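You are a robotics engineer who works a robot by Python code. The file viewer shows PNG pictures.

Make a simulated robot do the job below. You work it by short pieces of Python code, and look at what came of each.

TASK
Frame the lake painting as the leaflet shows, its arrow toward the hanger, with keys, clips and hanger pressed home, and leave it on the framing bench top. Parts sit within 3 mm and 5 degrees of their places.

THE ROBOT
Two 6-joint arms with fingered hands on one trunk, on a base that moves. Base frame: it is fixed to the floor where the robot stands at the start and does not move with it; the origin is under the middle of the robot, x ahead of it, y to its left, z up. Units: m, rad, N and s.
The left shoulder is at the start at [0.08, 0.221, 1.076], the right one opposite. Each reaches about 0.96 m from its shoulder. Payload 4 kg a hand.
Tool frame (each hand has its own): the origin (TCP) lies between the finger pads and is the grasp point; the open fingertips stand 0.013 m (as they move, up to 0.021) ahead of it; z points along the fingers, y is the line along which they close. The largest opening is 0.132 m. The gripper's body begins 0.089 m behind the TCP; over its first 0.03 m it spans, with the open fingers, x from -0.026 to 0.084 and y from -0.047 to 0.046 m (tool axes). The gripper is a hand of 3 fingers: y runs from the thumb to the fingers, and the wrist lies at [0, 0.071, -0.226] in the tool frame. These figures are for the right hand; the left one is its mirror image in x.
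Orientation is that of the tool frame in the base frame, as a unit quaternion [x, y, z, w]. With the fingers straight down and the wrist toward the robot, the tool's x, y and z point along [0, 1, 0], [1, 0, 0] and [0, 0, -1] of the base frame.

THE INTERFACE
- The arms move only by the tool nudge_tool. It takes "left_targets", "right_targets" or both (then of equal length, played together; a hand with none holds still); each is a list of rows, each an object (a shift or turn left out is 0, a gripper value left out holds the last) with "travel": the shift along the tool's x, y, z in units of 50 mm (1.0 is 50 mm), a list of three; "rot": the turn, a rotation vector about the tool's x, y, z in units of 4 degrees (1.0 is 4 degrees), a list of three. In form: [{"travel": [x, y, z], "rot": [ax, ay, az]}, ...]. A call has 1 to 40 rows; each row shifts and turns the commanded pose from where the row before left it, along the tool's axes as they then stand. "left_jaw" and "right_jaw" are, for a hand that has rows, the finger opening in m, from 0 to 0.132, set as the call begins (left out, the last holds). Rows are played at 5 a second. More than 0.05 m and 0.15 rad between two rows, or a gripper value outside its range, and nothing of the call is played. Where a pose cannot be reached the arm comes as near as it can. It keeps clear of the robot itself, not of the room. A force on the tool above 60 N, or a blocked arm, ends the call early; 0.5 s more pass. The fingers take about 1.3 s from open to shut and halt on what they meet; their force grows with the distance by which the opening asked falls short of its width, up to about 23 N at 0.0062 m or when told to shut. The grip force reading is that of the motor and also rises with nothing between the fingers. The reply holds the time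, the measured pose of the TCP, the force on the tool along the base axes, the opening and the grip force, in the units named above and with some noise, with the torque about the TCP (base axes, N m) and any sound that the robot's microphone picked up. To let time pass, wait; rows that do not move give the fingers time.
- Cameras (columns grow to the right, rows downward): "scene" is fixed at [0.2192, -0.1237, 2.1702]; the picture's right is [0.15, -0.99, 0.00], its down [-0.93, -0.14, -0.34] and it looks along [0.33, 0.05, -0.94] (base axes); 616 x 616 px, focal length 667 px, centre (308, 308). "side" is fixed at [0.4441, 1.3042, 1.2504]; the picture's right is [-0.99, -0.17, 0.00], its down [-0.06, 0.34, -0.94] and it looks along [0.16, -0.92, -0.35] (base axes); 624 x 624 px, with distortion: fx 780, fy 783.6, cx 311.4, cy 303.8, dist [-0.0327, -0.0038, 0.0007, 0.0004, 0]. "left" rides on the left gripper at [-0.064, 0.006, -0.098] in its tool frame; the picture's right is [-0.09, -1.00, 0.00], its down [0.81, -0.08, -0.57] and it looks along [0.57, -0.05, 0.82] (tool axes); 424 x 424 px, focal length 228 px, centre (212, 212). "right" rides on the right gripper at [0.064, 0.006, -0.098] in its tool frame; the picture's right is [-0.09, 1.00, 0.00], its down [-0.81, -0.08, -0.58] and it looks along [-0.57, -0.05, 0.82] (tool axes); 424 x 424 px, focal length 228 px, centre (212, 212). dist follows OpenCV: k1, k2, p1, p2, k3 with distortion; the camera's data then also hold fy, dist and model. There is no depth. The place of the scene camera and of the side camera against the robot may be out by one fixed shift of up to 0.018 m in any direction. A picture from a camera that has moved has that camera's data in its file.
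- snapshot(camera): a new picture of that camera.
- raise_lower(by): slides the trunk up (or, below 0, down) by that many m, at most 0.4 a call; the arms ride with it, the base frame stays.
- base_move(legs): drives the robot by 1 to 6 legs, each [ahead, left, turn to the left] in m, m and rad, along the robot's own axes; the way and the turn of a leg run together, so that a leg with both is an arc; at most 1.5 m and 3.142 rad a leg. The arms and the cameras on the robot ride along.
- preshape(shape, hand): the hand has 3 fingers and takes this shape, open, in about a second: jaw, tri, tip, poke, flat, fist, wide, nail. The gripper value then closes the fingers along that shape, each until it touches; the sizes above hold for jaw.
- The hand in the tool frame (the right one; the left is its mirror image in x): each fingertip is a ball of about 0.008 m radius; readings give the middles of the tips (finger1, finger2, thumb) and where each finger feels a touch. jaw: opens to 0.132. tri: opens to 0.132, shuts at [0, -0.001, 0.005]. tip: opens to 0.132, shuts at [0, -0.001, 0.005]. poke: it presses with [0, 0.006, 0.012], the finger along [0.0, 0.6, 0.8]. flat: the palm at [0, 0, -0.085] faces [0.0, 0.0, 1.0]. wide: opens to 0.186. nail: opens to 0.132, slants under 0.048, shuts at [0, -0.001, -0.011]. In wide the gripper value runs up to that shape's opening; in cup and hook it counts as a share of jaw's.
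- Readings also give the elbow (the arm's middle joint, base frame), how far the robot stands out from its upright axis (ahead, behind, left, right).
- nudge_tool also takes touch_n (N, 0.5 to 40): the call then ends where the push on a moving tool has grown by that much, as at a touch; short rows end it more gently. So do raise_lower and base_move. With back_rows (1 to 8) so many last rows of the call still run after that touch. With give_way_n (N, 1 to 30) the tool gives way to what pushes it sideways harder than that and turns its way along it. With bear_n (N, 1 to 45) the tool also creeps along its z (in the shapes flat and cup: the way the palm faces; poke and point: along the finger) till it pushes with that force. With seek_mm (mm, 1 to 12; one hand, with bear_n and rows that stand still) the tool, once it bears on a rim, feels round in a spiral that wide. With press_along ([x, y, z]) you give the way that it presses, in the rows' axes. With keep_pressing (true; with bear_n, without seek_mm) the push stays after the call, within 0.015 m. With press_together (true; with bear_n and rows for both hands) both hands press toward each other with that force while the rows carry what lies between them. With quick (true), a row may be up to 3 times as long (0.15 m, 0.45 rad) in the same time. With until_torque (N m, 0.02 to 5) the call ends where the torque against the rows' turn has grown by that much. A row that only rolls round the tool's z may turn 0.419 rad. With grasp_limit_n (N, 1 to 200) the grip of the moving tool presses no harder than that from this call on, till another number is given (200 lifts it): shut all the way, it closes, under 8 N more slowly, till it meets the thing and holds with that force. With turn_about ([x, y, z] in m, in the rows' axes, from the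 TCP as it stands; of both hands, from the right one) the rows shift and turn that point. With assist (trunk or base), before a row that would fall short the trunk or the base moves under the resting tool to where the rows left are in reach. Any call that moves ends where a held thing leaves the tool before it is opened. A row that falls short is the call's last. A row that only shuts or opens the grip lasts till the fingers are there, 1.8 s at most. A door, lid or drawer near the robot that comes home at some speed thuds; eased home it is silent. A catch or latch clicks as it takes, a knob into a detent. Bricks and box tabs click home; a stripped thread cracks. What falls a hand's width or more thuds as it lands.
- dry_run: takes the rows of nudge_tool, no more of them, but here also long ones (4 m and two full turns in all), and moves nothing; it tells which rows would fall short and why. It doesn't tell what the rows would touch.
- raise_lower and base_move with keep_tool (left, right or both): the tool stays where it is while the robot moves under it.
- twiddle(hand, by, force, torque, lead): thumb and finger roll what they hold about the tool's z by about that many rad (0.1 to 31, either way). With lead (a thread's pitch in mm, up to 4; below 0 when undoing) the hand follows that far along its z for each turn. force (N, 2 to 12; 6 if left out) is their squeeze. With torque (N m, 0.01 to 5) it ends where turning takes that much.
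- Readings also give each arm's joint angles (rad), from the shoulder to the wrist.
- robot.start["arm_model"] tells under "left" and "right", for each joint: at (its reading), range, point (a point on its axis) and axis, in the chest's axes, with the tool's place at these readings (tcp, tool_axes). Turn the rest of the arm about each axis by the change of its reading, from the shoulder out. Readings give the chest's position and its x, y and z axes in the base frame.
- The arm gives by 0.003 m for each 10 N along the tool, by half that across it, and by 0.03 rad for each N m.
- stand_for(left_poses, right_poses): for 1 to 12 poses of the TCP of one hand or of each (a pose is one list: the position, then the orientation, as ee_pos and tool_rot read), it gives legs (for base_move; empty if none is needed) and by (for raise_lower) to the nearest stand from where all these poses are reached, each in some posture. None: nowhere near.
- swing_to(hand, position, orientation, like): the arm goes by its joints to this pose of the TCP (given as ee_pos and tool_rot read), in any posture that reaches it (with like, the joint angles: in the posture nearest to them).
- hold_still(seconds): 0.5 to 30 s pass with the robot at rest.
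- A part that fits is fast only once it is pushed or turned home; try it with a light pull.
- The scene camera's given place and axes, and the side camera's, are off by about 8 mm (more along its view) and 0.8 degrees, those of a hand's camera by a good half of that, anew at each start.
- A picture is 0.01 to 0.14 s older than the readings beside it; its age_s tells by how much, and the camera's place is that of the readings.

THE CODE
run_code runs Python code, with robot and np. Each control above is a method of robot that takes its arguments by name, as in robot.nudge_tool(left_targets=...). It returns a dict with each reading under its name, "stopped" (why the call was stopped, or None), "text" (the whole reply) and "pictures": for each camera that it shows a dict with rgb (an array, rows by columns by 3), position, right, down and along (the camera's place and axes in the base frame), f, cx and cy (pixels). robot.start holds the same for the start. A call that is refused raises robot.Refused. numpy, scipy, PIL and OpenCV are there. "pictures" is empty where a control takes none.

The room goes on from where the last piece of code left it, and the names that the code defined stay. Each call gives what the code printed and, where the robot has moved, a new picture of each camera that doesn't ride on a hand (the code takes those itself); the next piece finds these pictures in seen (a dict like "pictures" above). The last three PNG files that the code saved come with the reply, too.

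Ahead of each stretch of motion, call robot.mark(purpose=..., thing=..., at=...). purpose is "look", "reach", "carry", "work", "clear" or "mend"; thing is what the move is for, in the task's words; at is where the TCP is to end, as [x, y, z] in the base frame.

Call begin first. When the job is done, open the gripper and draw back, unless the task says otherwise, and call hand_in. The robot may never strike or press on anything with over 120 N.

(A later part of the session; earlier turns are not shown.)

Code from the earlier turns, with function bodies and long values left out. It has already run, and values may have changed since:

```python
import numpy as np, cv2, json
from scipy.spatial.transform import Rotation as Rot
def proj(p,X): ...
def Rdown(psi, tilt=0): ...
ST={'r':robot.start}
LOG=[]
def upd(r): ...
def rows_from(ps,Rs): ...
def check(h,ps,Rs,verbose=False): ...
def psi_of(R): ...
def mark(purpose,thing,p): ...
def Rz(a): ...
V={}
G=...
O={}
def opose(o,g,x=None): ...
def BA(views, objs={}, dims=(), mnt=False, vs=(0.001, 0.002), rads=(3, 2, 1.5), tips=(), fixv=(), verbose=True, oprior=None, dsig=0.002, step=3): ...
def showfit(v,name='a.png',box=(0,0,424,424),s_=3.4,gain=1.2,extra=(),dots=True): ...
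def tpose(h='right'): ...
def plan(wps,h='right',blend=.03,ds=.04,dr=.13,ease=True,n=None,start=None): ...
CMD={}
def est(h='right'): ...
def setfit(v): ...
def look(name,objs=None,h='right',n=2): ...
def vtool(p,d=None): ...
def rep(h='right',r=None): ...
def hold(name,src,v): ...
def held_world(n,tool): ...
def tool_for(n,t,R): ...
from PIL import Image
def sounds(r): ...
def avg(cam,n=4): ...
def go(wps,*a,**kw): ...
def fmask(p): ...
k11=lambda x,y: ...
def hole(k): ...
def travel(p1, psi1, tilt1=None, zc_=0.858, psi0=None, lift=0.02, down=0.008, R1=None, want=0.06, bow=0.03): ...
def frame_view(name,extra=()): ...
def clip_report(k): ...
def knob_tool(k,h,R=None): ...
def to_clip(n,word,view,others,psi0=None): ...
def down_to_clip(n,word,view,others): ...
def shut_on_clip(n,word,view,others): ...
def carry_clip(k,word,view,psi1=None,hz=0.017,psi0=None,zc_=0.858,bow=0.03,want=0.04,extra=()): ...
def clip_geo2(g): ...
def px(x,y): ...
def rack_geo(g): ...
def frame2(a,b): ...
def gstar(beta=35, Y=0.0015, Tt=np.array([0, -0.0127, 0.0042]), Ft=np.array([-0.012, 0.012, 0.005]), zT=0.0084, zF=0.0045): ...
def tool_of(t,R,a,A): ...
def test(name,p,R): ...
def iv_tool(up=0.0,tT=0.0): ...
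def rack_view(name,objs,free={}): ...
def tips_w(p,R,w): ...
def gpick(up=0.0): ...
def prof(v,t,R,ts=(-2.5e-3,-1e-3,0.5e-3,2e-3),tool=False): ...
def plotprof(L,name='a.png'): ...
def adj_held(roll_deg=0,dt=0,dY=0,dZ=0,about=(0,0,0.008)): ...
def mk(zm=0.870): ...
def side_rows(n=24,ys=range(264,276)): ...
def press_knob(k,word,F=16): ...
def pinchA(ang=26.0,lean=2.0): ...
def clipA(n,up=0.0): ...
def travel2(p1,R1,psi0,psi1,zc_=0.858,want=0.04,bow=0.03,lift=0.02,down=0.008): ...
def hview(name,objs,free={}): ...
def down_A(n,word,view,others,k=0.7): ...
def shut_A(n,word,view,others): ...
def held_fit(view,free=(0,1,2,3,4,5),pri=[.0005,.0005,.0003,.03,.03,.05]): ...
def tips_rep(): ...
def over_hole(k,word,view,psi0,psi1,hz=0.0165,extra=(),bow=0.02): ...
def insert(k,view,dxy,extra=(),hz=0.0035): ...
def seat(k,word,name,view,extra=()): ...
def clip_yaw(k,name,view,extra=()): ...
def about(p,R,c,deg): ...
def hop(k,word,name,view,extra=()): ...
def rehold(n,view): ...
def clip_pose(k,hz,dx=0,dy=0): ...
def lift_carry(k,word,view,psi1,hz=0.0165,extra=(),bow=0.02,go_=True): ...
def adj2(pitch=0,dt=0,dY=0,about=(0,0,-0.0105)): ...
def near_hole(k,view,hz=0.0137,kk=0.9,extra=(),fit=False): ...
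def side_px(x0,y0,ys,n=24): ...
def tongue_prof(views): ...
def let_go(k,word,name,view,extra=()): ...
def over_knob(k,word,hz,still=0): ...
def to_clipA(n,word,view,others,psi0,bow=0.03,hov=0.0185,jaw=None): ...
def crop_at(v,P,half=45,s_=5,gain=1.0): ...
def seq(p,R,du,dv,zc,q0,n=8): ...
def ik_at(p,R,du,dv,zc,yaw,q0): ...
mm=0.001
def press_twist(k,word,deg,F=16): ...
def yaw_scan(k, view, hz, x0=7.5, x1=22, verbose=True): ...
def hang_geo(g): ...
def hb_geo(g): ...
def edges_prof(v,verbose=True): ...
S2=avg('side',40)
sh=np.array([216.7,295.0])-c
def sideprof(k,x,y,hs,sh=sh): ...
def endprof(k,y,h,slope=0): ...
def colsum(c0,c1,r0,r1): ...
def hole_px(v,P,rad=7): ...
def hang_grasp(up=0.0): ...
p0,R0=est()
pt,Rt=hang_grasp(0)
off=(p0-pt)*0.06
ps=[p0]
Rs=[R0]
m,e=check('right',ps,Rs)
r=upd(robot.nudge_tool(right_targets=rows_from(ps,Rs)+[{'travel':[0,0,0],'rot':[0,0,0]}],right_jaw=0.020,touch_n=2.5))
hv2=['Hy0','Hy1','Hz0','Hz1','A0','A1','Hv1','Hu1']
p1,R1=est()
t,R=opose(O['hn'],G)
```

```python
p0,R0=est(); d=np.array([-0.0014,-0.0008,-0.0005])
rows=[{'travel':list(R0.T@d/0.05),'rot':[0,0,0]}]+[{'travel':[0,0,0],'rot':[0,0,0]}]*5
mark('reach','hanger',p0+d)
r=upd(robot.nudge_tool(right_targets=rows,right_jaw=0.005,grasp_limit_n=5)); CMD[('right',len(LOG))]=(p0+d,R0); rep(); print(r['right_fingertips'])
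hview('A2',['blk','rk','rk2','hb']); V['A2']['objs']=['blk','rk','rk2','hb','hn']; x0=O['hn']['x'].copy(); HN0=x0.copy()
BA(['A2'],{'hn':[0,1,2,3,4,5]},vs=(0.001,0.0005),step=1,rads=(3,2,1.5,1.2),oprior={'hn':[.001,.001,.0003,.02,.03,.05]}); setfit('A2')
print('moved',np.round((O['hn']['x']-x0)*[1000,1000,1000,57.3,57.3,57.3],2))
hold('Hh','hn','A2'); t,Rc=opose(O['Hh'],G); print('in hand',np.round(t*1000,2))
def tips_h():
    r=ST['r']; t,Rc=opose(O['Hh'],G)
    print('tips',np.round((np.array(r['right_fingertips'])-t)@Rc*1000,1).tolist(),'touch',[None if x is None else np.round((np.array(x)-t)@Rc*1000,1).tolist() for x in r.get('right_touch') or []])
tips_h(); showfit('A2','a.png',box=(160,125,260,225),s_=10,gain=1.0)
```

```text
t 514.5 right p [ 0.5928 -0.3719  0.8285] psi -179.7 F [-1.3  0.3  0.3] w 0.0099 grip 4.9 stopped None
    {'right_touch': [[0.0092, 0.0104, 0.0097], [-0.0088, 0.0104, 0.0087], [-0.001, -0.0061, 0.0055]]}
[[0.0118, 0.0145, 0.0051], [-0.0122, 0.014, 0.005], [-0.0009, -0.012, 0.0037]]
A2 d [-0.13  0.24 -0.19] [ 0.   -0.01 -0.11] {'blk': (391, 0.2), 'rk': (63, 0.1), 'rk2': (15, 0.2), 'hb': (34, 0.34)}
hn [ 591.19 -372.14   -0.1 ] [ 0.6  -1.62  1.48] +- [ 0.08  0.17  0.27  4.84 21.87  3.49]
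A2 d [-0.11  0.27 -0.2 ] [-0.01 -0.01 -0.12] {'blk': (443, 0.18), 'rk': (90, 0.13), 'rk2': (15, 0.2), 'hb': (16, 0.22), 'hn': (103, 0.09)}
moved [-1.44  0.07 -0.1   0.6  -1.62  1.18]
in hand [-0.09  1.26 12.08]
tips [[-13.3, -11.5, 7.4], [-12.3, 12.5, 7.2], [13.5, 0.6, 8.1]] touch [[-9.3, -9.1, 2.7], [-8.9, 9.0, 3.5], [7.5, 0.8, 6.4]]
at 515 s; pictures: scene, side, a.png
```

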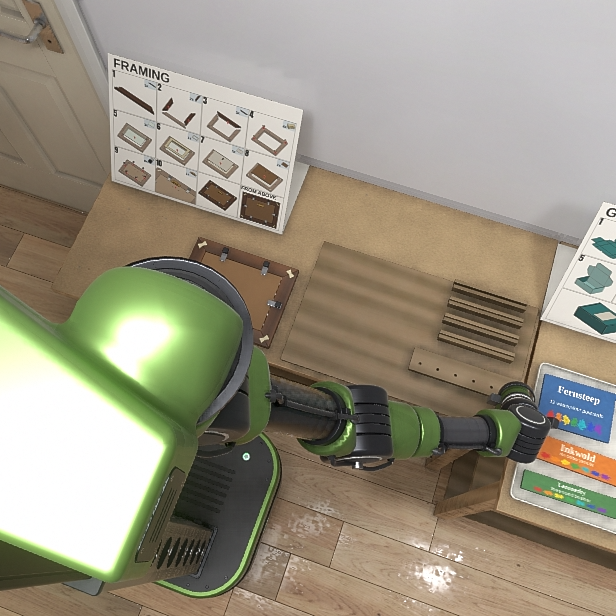

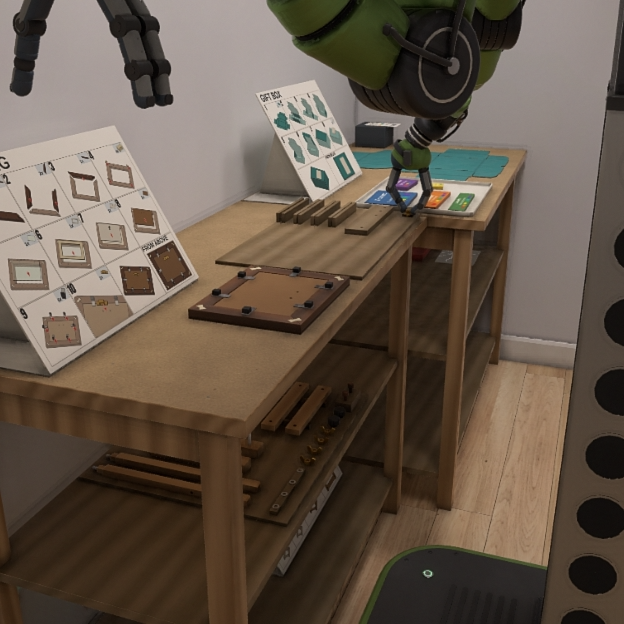

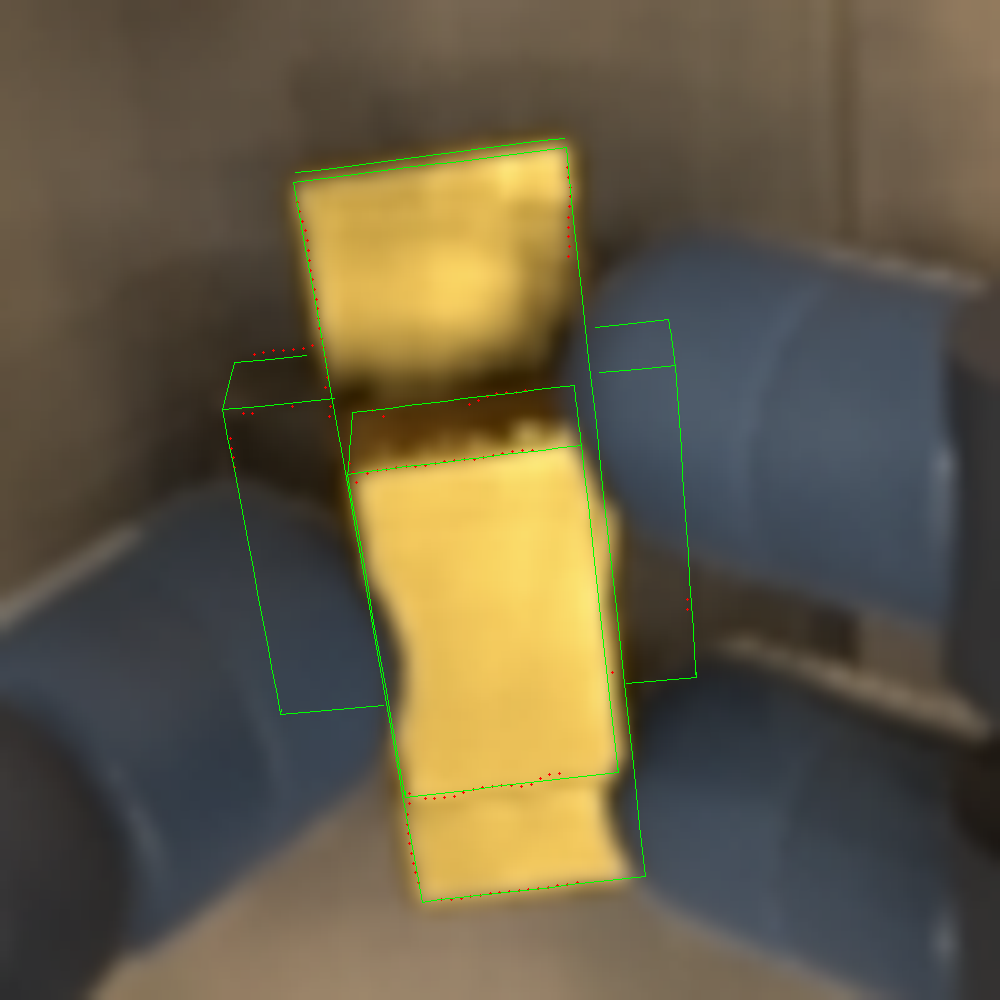

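```python
p0,R0=est(); ps=[p0+[0,0,s] for s in (0,0.0012,0.003,0.006,0.010,0.015,0.020,0.023)]
mark('carry','hanger to its holes in the backing',np.array([0.6386,0.2329,0.830]))
r=upd(robot.nudge_tool(right_targets=rows_from(ps,[R0]*len(ps)))); 
if not r['stopped']: CMD[('right',len(LOG))]=(ps[-1],R0)
rep(); print(r['right_fingertips'],sounds(r))
hview('A3',['blk','rk','rk2'])
def held_fit2(view,pri=[.001,.001,.001,.05,.03,.05],rads=(3,2,1.5,1.2),free=(0,1,2,3,4,5)):
    objs=V[view]['objs']; V[view]['objs']=['Hh']; x0=O['Hh']['x'].copy()
    BA([view],{'Hh':list(free)},vs=None,step=1,rads=rads,oprior={'Hh':pri})
    V[view]['objs']=[o for o in objs if o!='Hh']+['Hh']; print('in-hand change',np.round((O['Hh']['x']-x0)*[1000,1000,1000,57.3,57.3,57.3],2))
    t,R=opose(O['Hh'],G); O['Hh']['x']=np.r_[t,0,0,0]; O['Hh']['R0']=R
    print('in hand',np.round(t*1000,2),np.round(np.degrees(Rot.from_matrix(Rdown(180,0)@R).as_rotvec()),2))
HH0=(O['Hh']['x'].copy(),O['Hh']['R0'].copy())
held_fit2('A3'); tips_h(); showfit('A3','a.png',box=(160,125,260,225),s_=10,gain=1.0)
```

```text
t 516.3 right p [ 0.5931 -0.3713  0.8504] psi -179.7 F [-0.1  0.2  0.4] w 0.0103 grip 4.8 stopped None
    {'right_touch': [[0.0113, 0.0075, 0.0047], [-0.0085, 0.0072, 0.0046], [0.0003, -0.005, 0.0039]]}
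[[0.0123, 0.0133, 0.0051], [-0.0114, 0.0127, 0.0047], [-0.0006, -0.0116, 0.0036]] []
A3 d [-0.33  0.6  -1.15] [ 0.06  0.01 -0.09] {'blk': (382, 0.14), 'rk': (136, 0.12), 'rk2': (44, 0.25)}
Hh [ 0.11  0.84 11.85] [ 1.03  0.04 -1.82] +- [ 0.28  0.07  0.49 20.48  6.37  3.15]
A3 d [-0.33  0.6  -1.15] [ 0.06  0.01 -0.09] {'Hh': (109, 0.1)}
in-hand change [ 0.2  -0.42 -0.23  1.03  0.04 -1.82]
in hand [ 0.11  0.84 11.85] [ 0.74 -2.33  3.07]
tips [[-12.8, -11.4, 7.4], [-10.9, 12.2, 7.5], [12.8, 0.1, 7.7]] touch [[-6.9, -10.7, 7.6], [-5.6, 9.0, 7.4], [6.1, -0.4, 7.7]]
at 516 s; pictures: scene, side, a.png
```

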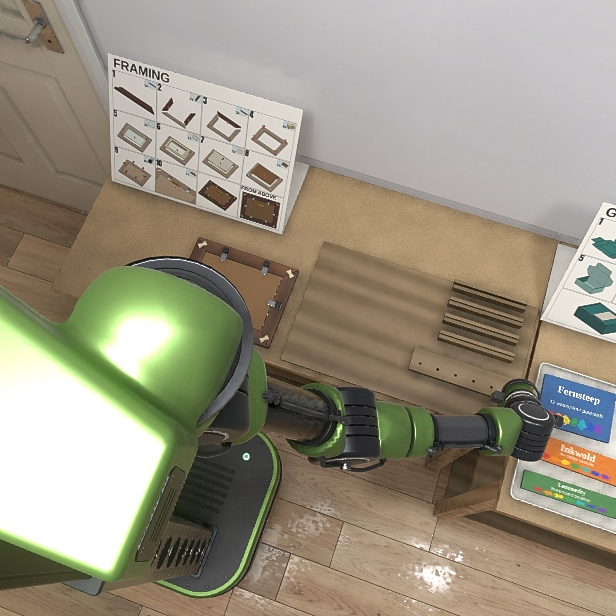

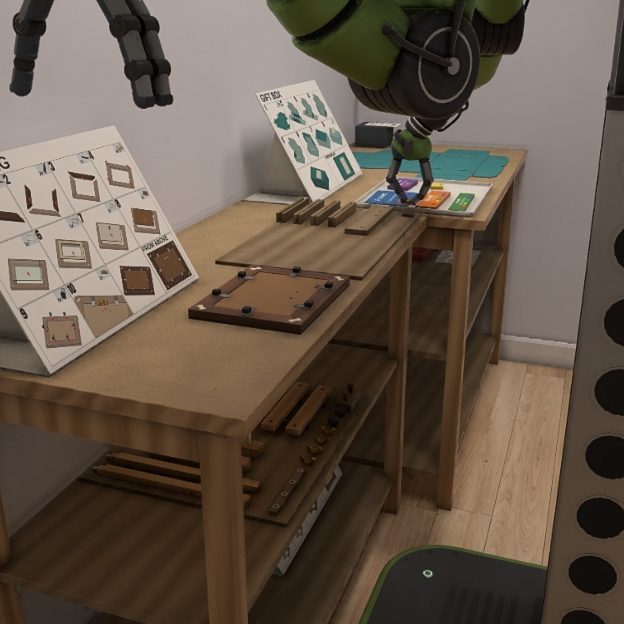

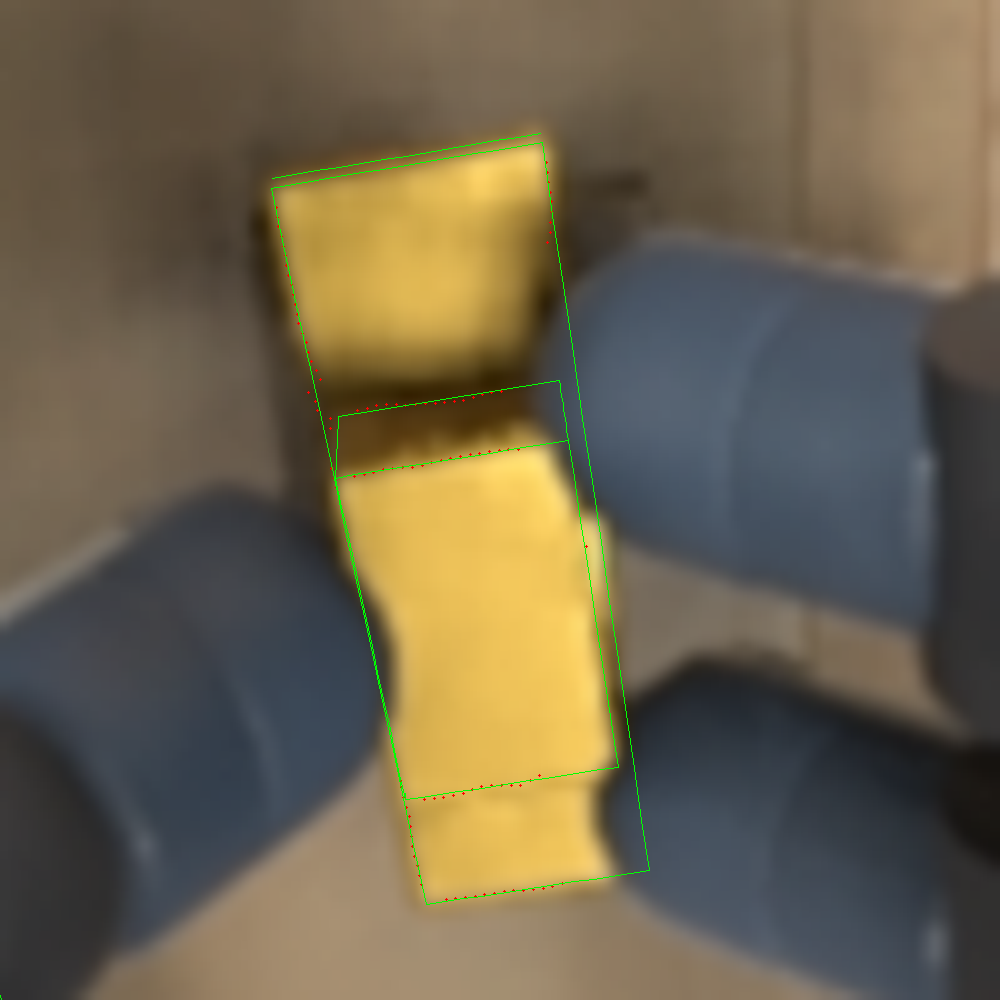

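```python
HC=np.array([0.6386,0.2329,0.8150]); HR=Rz(180-0.15)
def hang_pose(hz,du=0,dv=0,roll=-1.0):
    return tool_for('Hh',HC+np.array([du,dv,hz]),HR@Rot.from_rotvec([0,np.radians(roll),0]).as_matrix())
def hang_report():
    t,Rc=held_world('Hh',est()); 
    print('hanger origin rel holes mm',np.round((t-HC)*1000,2),'rot',np.round(np.degrees(Rot.from_matrix(Rc@HR.T).as_rotvec()),2),'pin tips (left, right)',[np.round((t+Rc@np.array([0,-s*0.015,-0.0058])-HC-HR@np.array([0,-s*0.015,0]))*1000,2).tolist() for s in (1,-1)])
p,R=hang_pose(0.0155); print(p,psi_of(R),R[:,2])
p0,R0=est(); w=travel2(p,R,-180,psi_of(R),bow=0.01,zc_=0.854,lift=0.0035,down=0.005)
ps,Rs=plan(w,'right',0.008,0.04,0.14,start=(p0,R0))
m,e=check('right',ps,Rs); assert m>=0.02 and e<0.002
rows=rows_from(ps,Rs)+[{'travel':[0,0,0],'rot':[0,0,0]}]*2; assert len(rows)<=40
mark('carry','hanger to its holes in the backing',hang_pose(0.004)[0])
r=upd(robot.nudge_tool(right_targets=rows))
if not r['stopped']: CMD[('right',len(LOG))]=(ps[-1],Rs[-1])
rep(); print(sounds(r))
look('A4',['F'],n=4); V['A4']['tight']=True
BA(['A4'],{},vs=(0.002,0.0005),step=2,rads=(6,4,3,2,1.5)); setfit('A4'); V['A4']['objs']=['F','Hh','k1','k2','k3','k4','k5','k6']
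hang_report(); tips_h()
showfit('A4','a.png',s_=2.4); showfit('A4','b.png',box=(160,125,260,225),s_=10,gain=1.0,dots=False)
```

```text
[0.6375 0.2327 0.8423] -3.238338667084154 [ 0.0236  0.0118 -0.9997]
extra lean 0 margins [0.74 0.62 0.41 0.26 0.16 0.1  0.06]
check right rows 25 min margins [0.7  1.1  0.83 2.1  0.06 1.37] ik err 0.0000 max dq 0.10 end q [-0.43  0.13  1.15  0.32 -1.88  0.48]
t 522.5 right p [0.6359 0.2339 0.8439] psi -3.2 F [ 0.1  0.3 -0.3] w 0.0108 grip 2.9 stopped None
    {'right_touch': [[0.0108, 0.0059, 0.0045], [-0.0088, 0.0071, 0.0041], [0.0008, -0.0045, 0.0047]]}
[]
A4 d [-1.31  0.4   1.88] [ 0.03 -0.02  0.08] {'F': (305, 0.25)}
hanger origin rel holes mm [-2.18  0.56 17.57] rot [0.03 1.02 0.1 ] pin tips (left, right) [[-2.31, 0.57, 11.77], [-2.25, 0.57, 11.76]]
tips [[-12.8, -11.4, 7.4], [-10.9, 12.2, 7.5], [14.3, -1.1, 7.2]] touch [[-5.3, -10.3, 7.7], [-5.5, 9.3, 7.9], [5.6, -0.9, 6.9]]
at 522 s; pictures: scene, side, a.png, b.png
```

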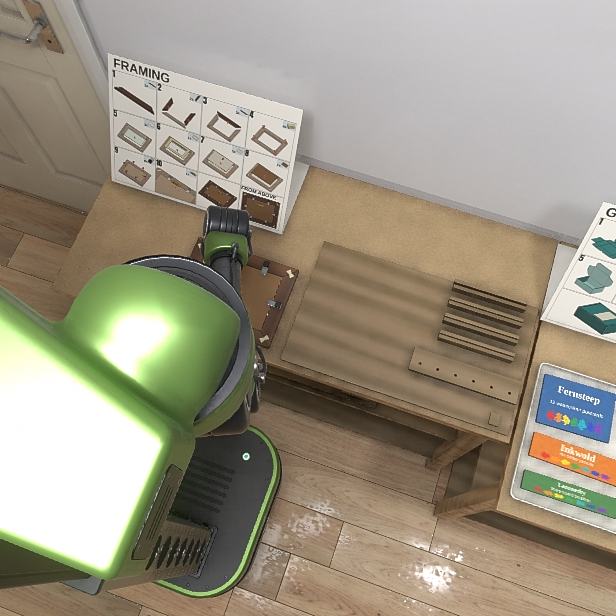

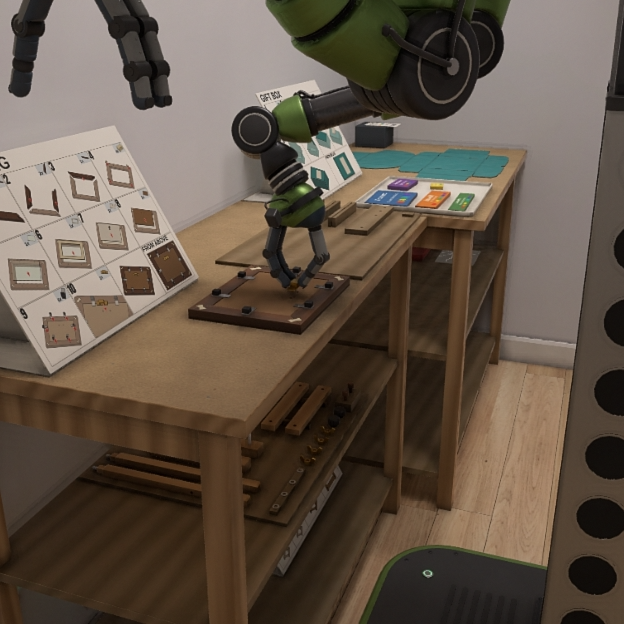

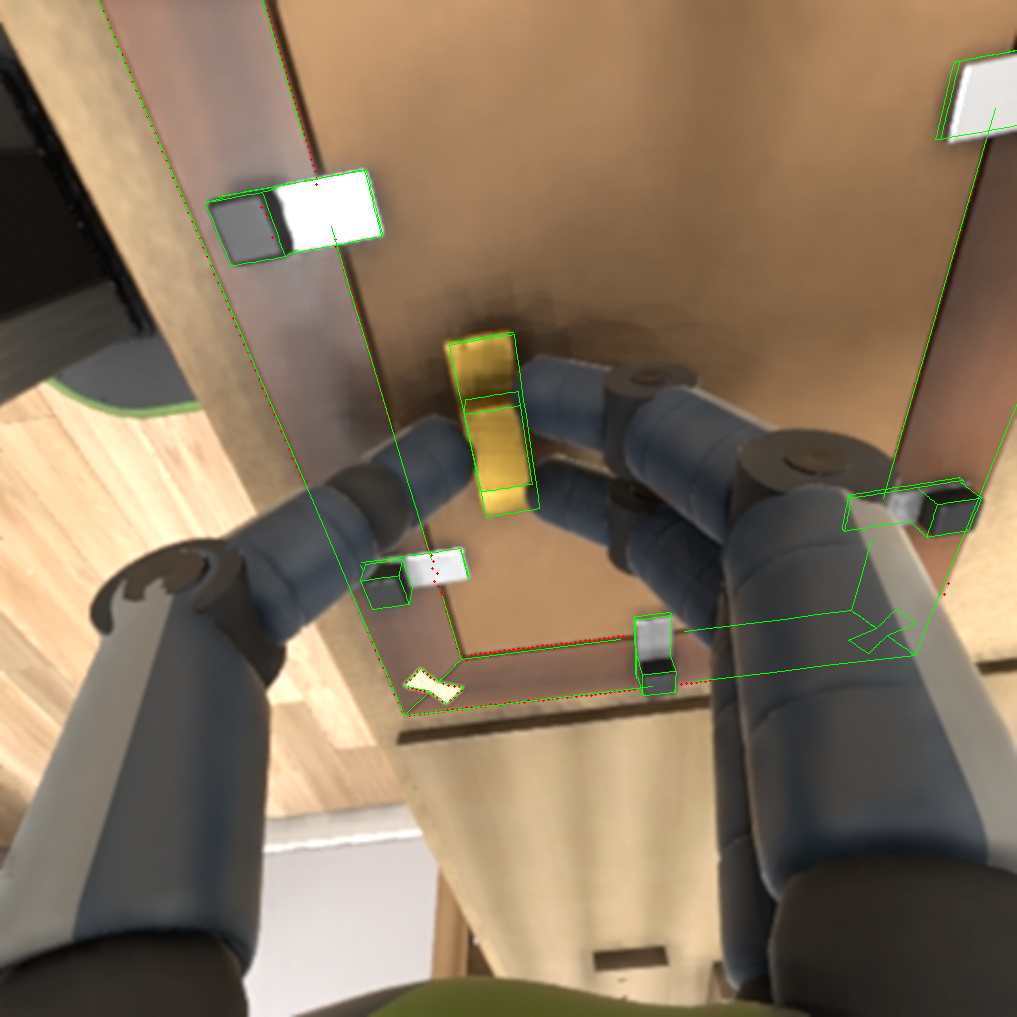

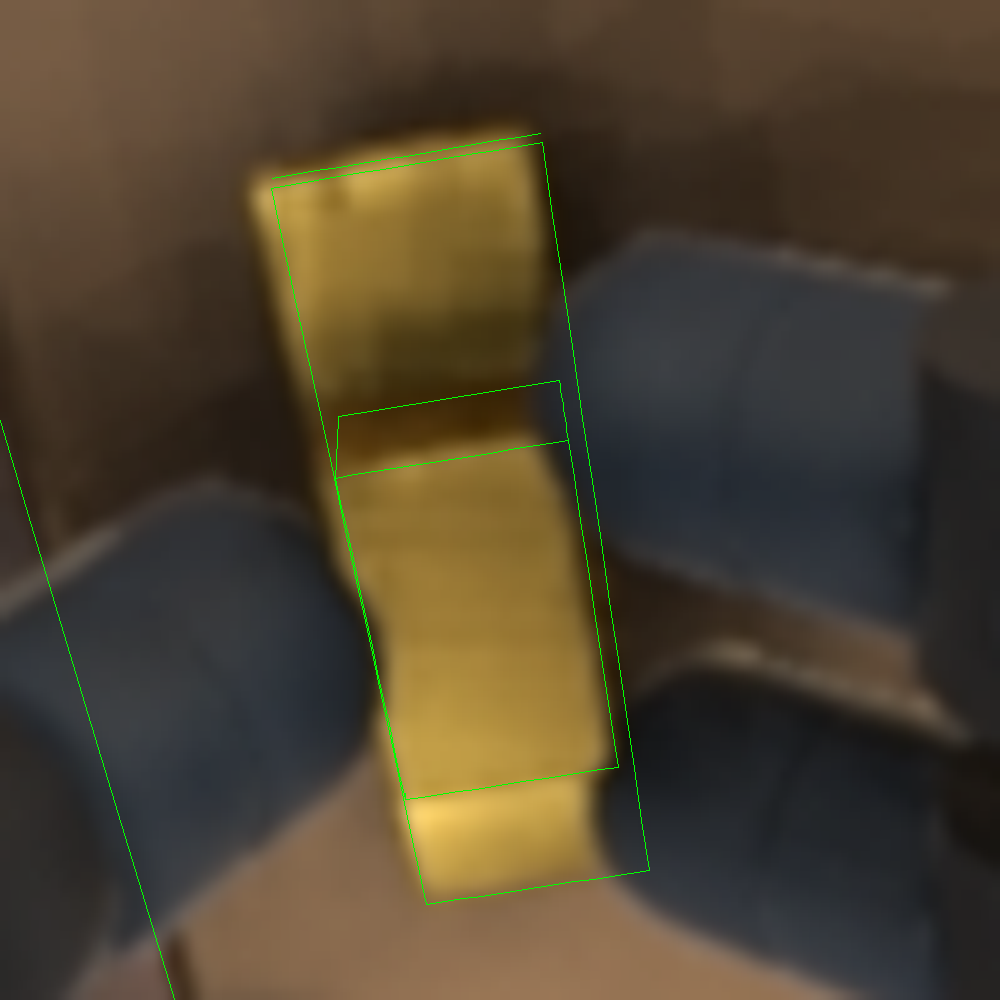

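```python
held_fit2('A4',pri=[.0007,.001,.0004,.03,.02,.05]); hang_report()
p0,R0=est(); p,R=hang_pose(0.0088); d=p-p0; d[:2]*=0.8; print(d*1000,np.degrees(Rot.from_matrix(R@R0.T).as_rotvec()))
showfit('A4','b.png',box=(160,125,260,225),s_=10,gain=1.1)
```

```text
Hh [ 0.67  0.32 11.99] [ 0.23  0.61 -1.04] +- [ 0.21  0.07  0.36 14.75  5.67  3.46]
A4 d [-1.31  0.4   1.88] [ 0.03 -0.02  0.08] {'Hh': (91, 0.12)}
in-hand change [ 0.56 -0.52  0.13  0.23  0.61 -1.04]
in hand [ 0.67  0.32 11.99] [ 0.14 -2.53  4.13]
hanger origin rel holes mm [-2.66  1.15 17.43] rot [0.62 1.2  1.16] pin tips (left, right) [[-3.09, 1.21, 11.8], [-2.48, 1.21, 11.47]]
[ 2.0861 -0.8035 -8.6246] [-0.6284 -0.1992 -1.1577]
at 522 s; pictures: b.png
```

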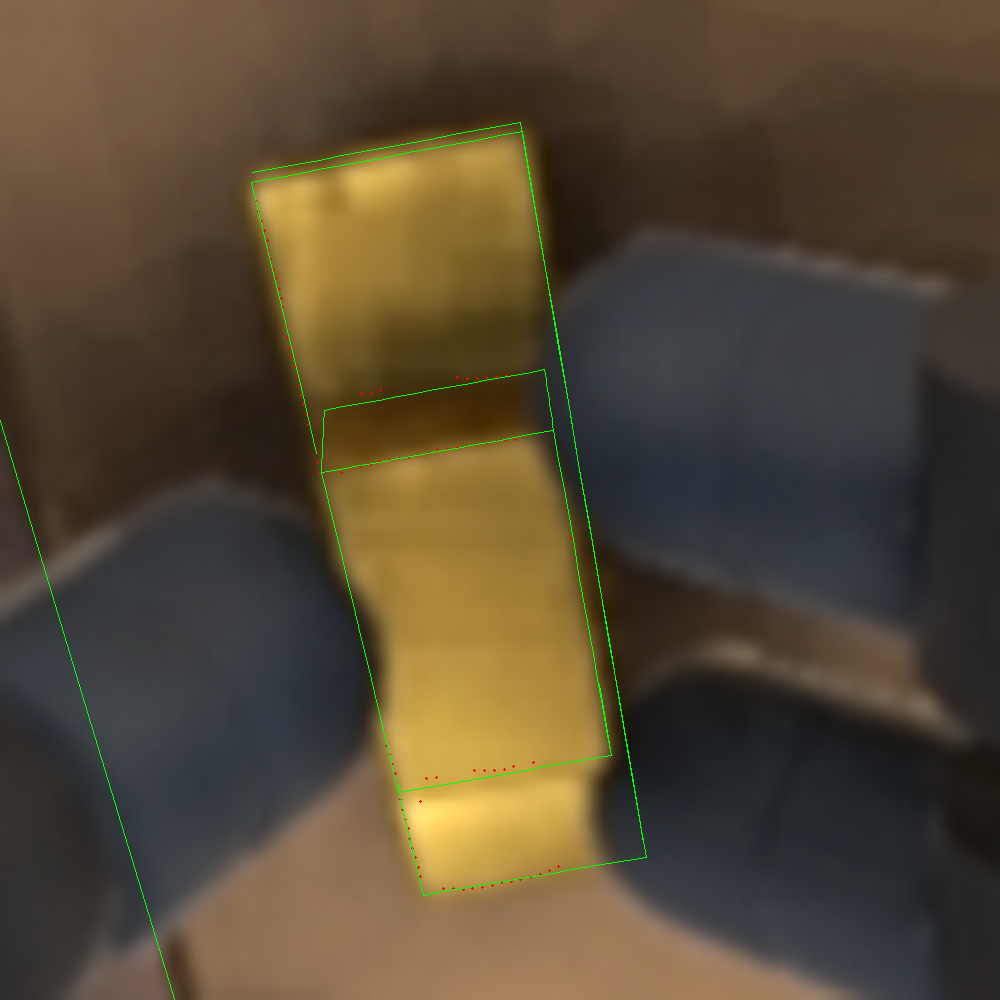

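```python
O['Hh']['x'][:3]=np.array([0.40,0.45,11.95])*mm
O['Hh']['R0']=Rdown(180,0).T@Rot.from_rotvec(np.radians([0.4,-2.0,3.6])).as_matrix()
hang_report()
p0,R0=est(); p,R=hang_pose(0.0088,roll=-0.7); d=p-p0; d[:2]*=0.8; print(d*1000,np.degrees(Rot.from_matrix(R@R0.T).as_rotvec()))
r=go([(p0+d,R)],ds=0.003,still=2)
frame_view('A5',['Hh','k1','k2','k3','k4']); hang_report(); tips_h()
showfit('A5','b.png',box=(160,125,260,225),s_=10,gain=1.1,dots=False)
S3=avg('side',32)
c=[np.ravel(proj(S3,(HC+np.array([0,s*0.015,0]))[None]))+sh for s in (1,-1)]; print(c)
Image.fromarray(np.clip(np.asarray(S3['rgb']).astype(float)*1.8,0,255).astype(np.uint8)).crop((274,274,314,310)).resize((1000,900),Image.BICUBIC).save('c.png')
```

```text
hanger origin rel holes mm [-2.55  0.87 17.47] rot [0.35 0.68 0.63] pin tips (left, right) [[-2.78, 0.91, 11.76], [-2.45, 0.91, 11.57]]
[ 2.0397 -0.6319 -8.6629] [-0.3552  0.0243 -0.625 ]
check right rows 5 min margins [1.44 1.27 1.09 2.54 0.12 2.52] ik err 0.0000 max dq 0.01 end q [-0.43  0.14  1.12  0.32 -1.86  0.48]
t 523.9 right p [0.6387 0.2321 0.8353] psi -3.6 F [-0.1  0.1  0.1] w 0.0108 grip 3.6 stopped None
    {'right_touch': [[0.0105, 0.0058, 0.005], [-0.0096, 0.0068, 0.004], [0.0005, -0.0045, 0.0044]]}
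   cam [0.6367 0.2318 0.8353] err mm [-0.7 -0.8 -0.5] deg [-0.23 -0.06  0.01]
A5 d [ 0.21 -0.56  0.6 ] [ 0.03 -0.02  0.06] {'F': (314, 0.32)}
hanger origin rel holes mm [-0.3  -0.72  9.21] rot [-0.06  0.65  0.09] pin tips (left, right) [[-0.39, -0.72, 3.39], [-0.34, -0.72, 3.42]]
tips [[-13.3, -11.0, 7.4], [-11.2, 12.6, 7.6], [13.9, -0.9, 7.4]] touch [[-5.7, -9.7, 7.2], [-5.4, 10.4, 8.1], [5.2, -0.4, 7.4]]
[array([289.9612, 297.1776]), array([296.4622, 291.3634])]
at 524 s; pictures: scene, side, b.png, c.png
```

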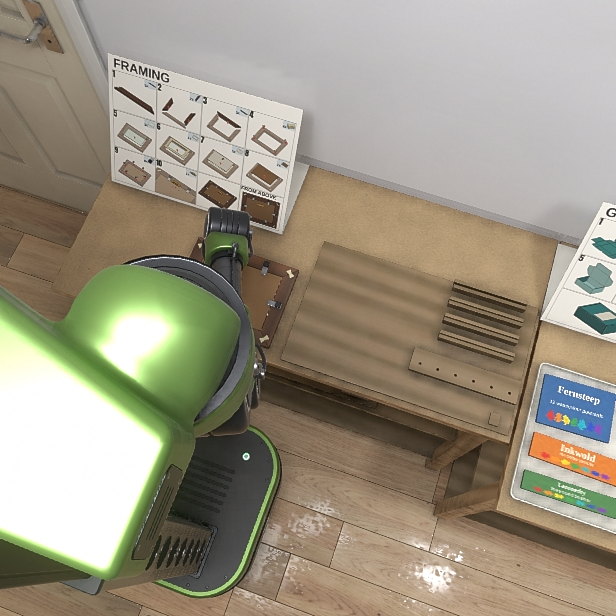

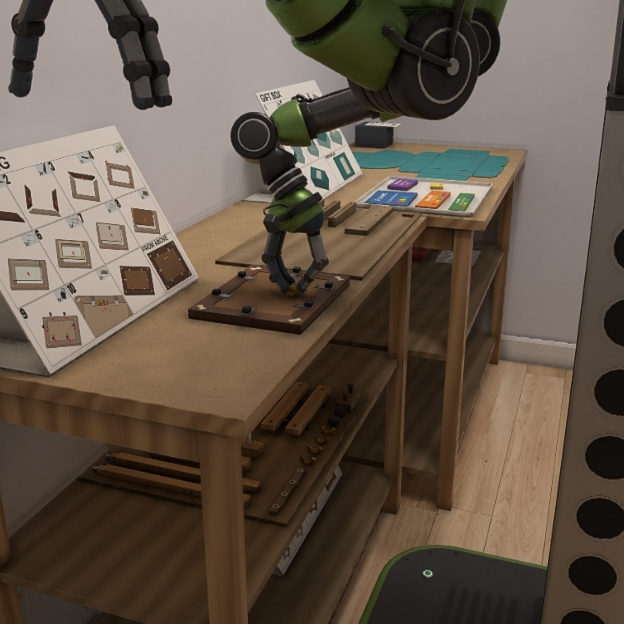

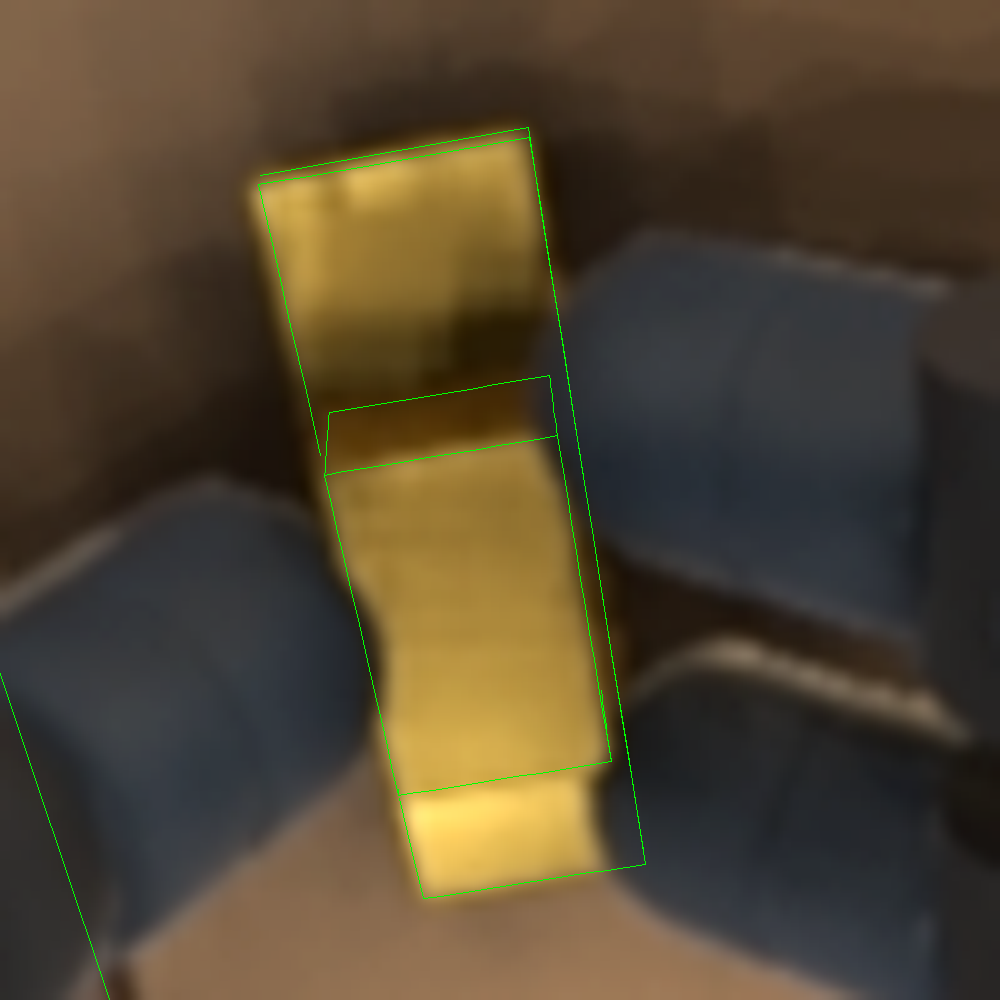

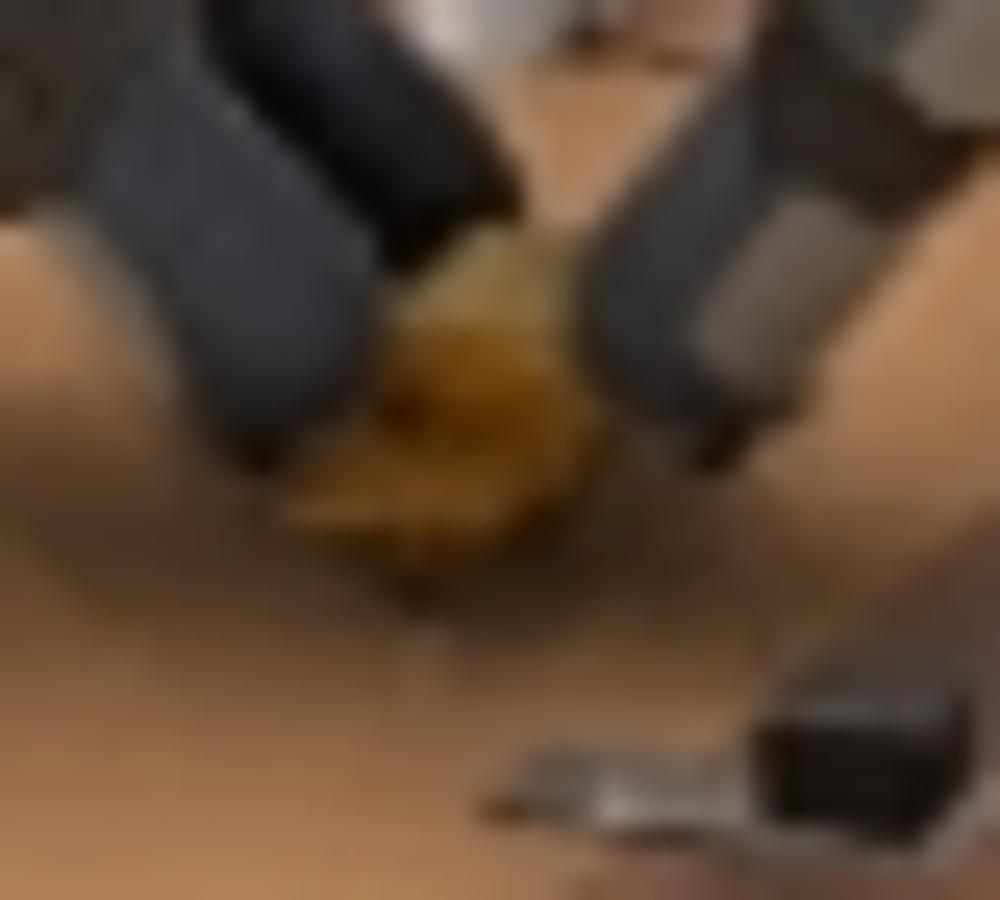

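```python
keepO={n:O[n]['x'].copy() for n in ('k1','k3','k2')}
V['Y3']=dict(V['y3']); V['Y3']['d']=V['y3']['d'].copy(); V['Y3']['objs']=['k1','k3','k2']
BA(['Y3'],{n:[0,1,5] for n in ('k1','k3','k2')},vs=None,step=1,rads=(2,1.5,1.2),oprior={n:[.001,.001,.001,.1,.1,.05] for n in ('k1','k3','k2')})
print({n:np.round((O[n]['x']-keepO[n])*[1000,1000,1000,57.3,57.3,57.3],2).tolist() for n in keepO})
for objs in (['F'],['k1','k3','k2'],['F','k1','k3','k2']):
    V['B5']=dict(V['A5']); V['B5']['d']=V['A5']['d'].copy(); V['B5']['objs']=objs
    BA(['B5'],{},vs=(0.001,0.0005),step=1,rads=(2,1.5,1.2),verbose=False)
    t,Rc=held_world('Hh',vtool(V['B5'])); print(objs,np.round((t-HC)*1000,2),np.round(np.degrees(Rot.from_matrix(Rc@HR.T).as_rotvec()),2))
g=np.asarray(S3['rgb']).astype(float)[...,0]; print(np.arange(284,297))
for y in range(292,301): print(y,np.round(g[y,284:297]).astype(int))
g=np.asarray(S2['rgb']).astype(float)[...,0]
for y in range(295,300): print(y,np.round(g[y,284:297]).astype(int))
```

```text
k1 [594.78 184.17 817.59] [0.   0.   2.26] +- [0.08 0.09 8.28]
k3 [594.83 280.81 817.05] [0.   0.   1.34] +- [0.04 0.04 3.01]
k2 [675.31 126.84 817.05] [ 0.    0.   91.38] +- [ 0.13  0.16 11.43]
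Y3 d [-0.38  1.32  1.04] [-0.02 -0.01  0.01] {'k1': (107, 0.14), 'k3': (145, 0.16), 'k2': (52, 0.08)}
{'k1': [0.04, -0.24, 0.0, 0.0, 0.0, 2.11], 'k3': [-0.1, -0.28, 0.0, 0.0, 0.0, 1.45], 'k2': [0.67, -0.61, 0.0, 0.0, 0.0, 1.5]}
['F'] [-0.3  -0.7   9.21] [-0.06  0.64  0.09]
['k1', 'k3', 'k2'] [ 0.01 -0.31  8.53] [-0.09  0.68  0.02]
['F', 'k1', 'k3', 'k2'] [-0.31 -0.17  9.2 ] [-0.06  0.63  0.1 ]
[284 285 286 287 288 289 290 291 292 293 294 295 296]
292 [15 25 34 42 47 50 50 50 51 51 50 47 47]
293 [32 35 41 48 53 54 58 58 57 55 50 43 37]
294 [34 44 52 54 55 53 55 54 55 53 40 28 27]
295 [37 37 37 36 34 35 41 39 40 37 28 24 26]
296 [39 38 37 34 31 30 33 31 30 28 25 25 27]
297 [43 42 42 40 36 29 25 27 29 29 29 29 30]
298 [47 46 45 43 40 39 31 32 32 33 33 34 36]
299 [54 52 51 51 49 47 49 49 42 41 41 42 45]
300 [60 59 58 57 56 55 58 55 51 51 52 54 57]
295 [93 93 93 92 92 91 91 90 90 89 89 89 89]
296 [93 93 92 92 92 92 91 90 89 89 88 88 88]
297 [93 93 92 93 92 82 65 69 85 89 89 88 88]
298 [93 93 93 93 92 83 64 66 82 89 89 88 88]
299 [94 94 94 94 93 93 92 91 90 90 90 89 89]
at 524 s; pictures: none, as the robot has not moved
```

```python
for n in keepO: O[n]['x'][:2]=keepO[n][:2]
p0,R0=est(); d=np.array([0.55,0.35,0])*mm
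ps=[p0,p0+d]+[p0+d-[0,0,z*mm] for z in (0.4,1.3,2.2,3.0,3.8,4.6,5.3,5.9)]
mark('carry','hanger into its holes in the backing',ps[-1])
r=upd(robot.nudge_tool(right_targets=rows_from(ps,[R0]*len(ps))+[{'travel':[0,0,0],'rot':[0,0,0]}],touch_n=2.5))
if not r['stopped']: CMD[('right',len(LOG))]=(ps[-1],R0)
rep(); print(sounds(r))
frame_view('A6',['Hh','k1','k2','k3','k4']); hang_report(); tips_h()
showfit('A6','b.png',box=(160,125,260,225),s_=10,gain=1.1,dots=False)
S4=avg('side',24)
Image.fromarray(np.clip(np.asarray(S4['rgb']).astype(float)*1.8,0,255).astype(np.uint8)).crop((274,274,314,310)).resize((1000,900),Image.BICUBIC).save('c.png')
```

```text
t 526.6 right p [0.6396 0.2331 0.8298] psi -3.7 F [-0.5  0.2  2.1] w 0.0103 grip 4.2 stopped stopped in row 10 (right hand): the force on the tool changed by as much as was asked; the commanded pose now lies on the row's line, as far along as the tool got
    {'right_touch': [[0.011, 0.0057, 0.0041], [-0.0092, 0.0072, 0.0051], [0.0008, -0.0046, 0.0042]], 'stopped in row 10 (right hand)': "the force on the tool changed by as much as was asked; the commanded pose now lies on the row's line, as far along as the tool got"}
[]
A6 d [ 0.22 -1.43  1.41] [ 0.03 -0.04  0.06] {'F': (316, 0.28)}
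hanger origin rel holes mm [1.4  0.03 4.93] rot [-0.21  0.57  0.16] pin tips (left, right) [[1.3, 0.01, -0.92], [1.39, 0.01, -0.81]]
tips [[-11.7, -11.0, 7.7], [-11.2, 12.6, 7.6], [13.6, -0.6, 8.5]] touch [[-5.6, -10.2, 8.1], [-5.9, 10.0, 7.0], [5.3, -0.7, 7.6]]
at 527 s; pictures: scene, side, b.png, c.png
```

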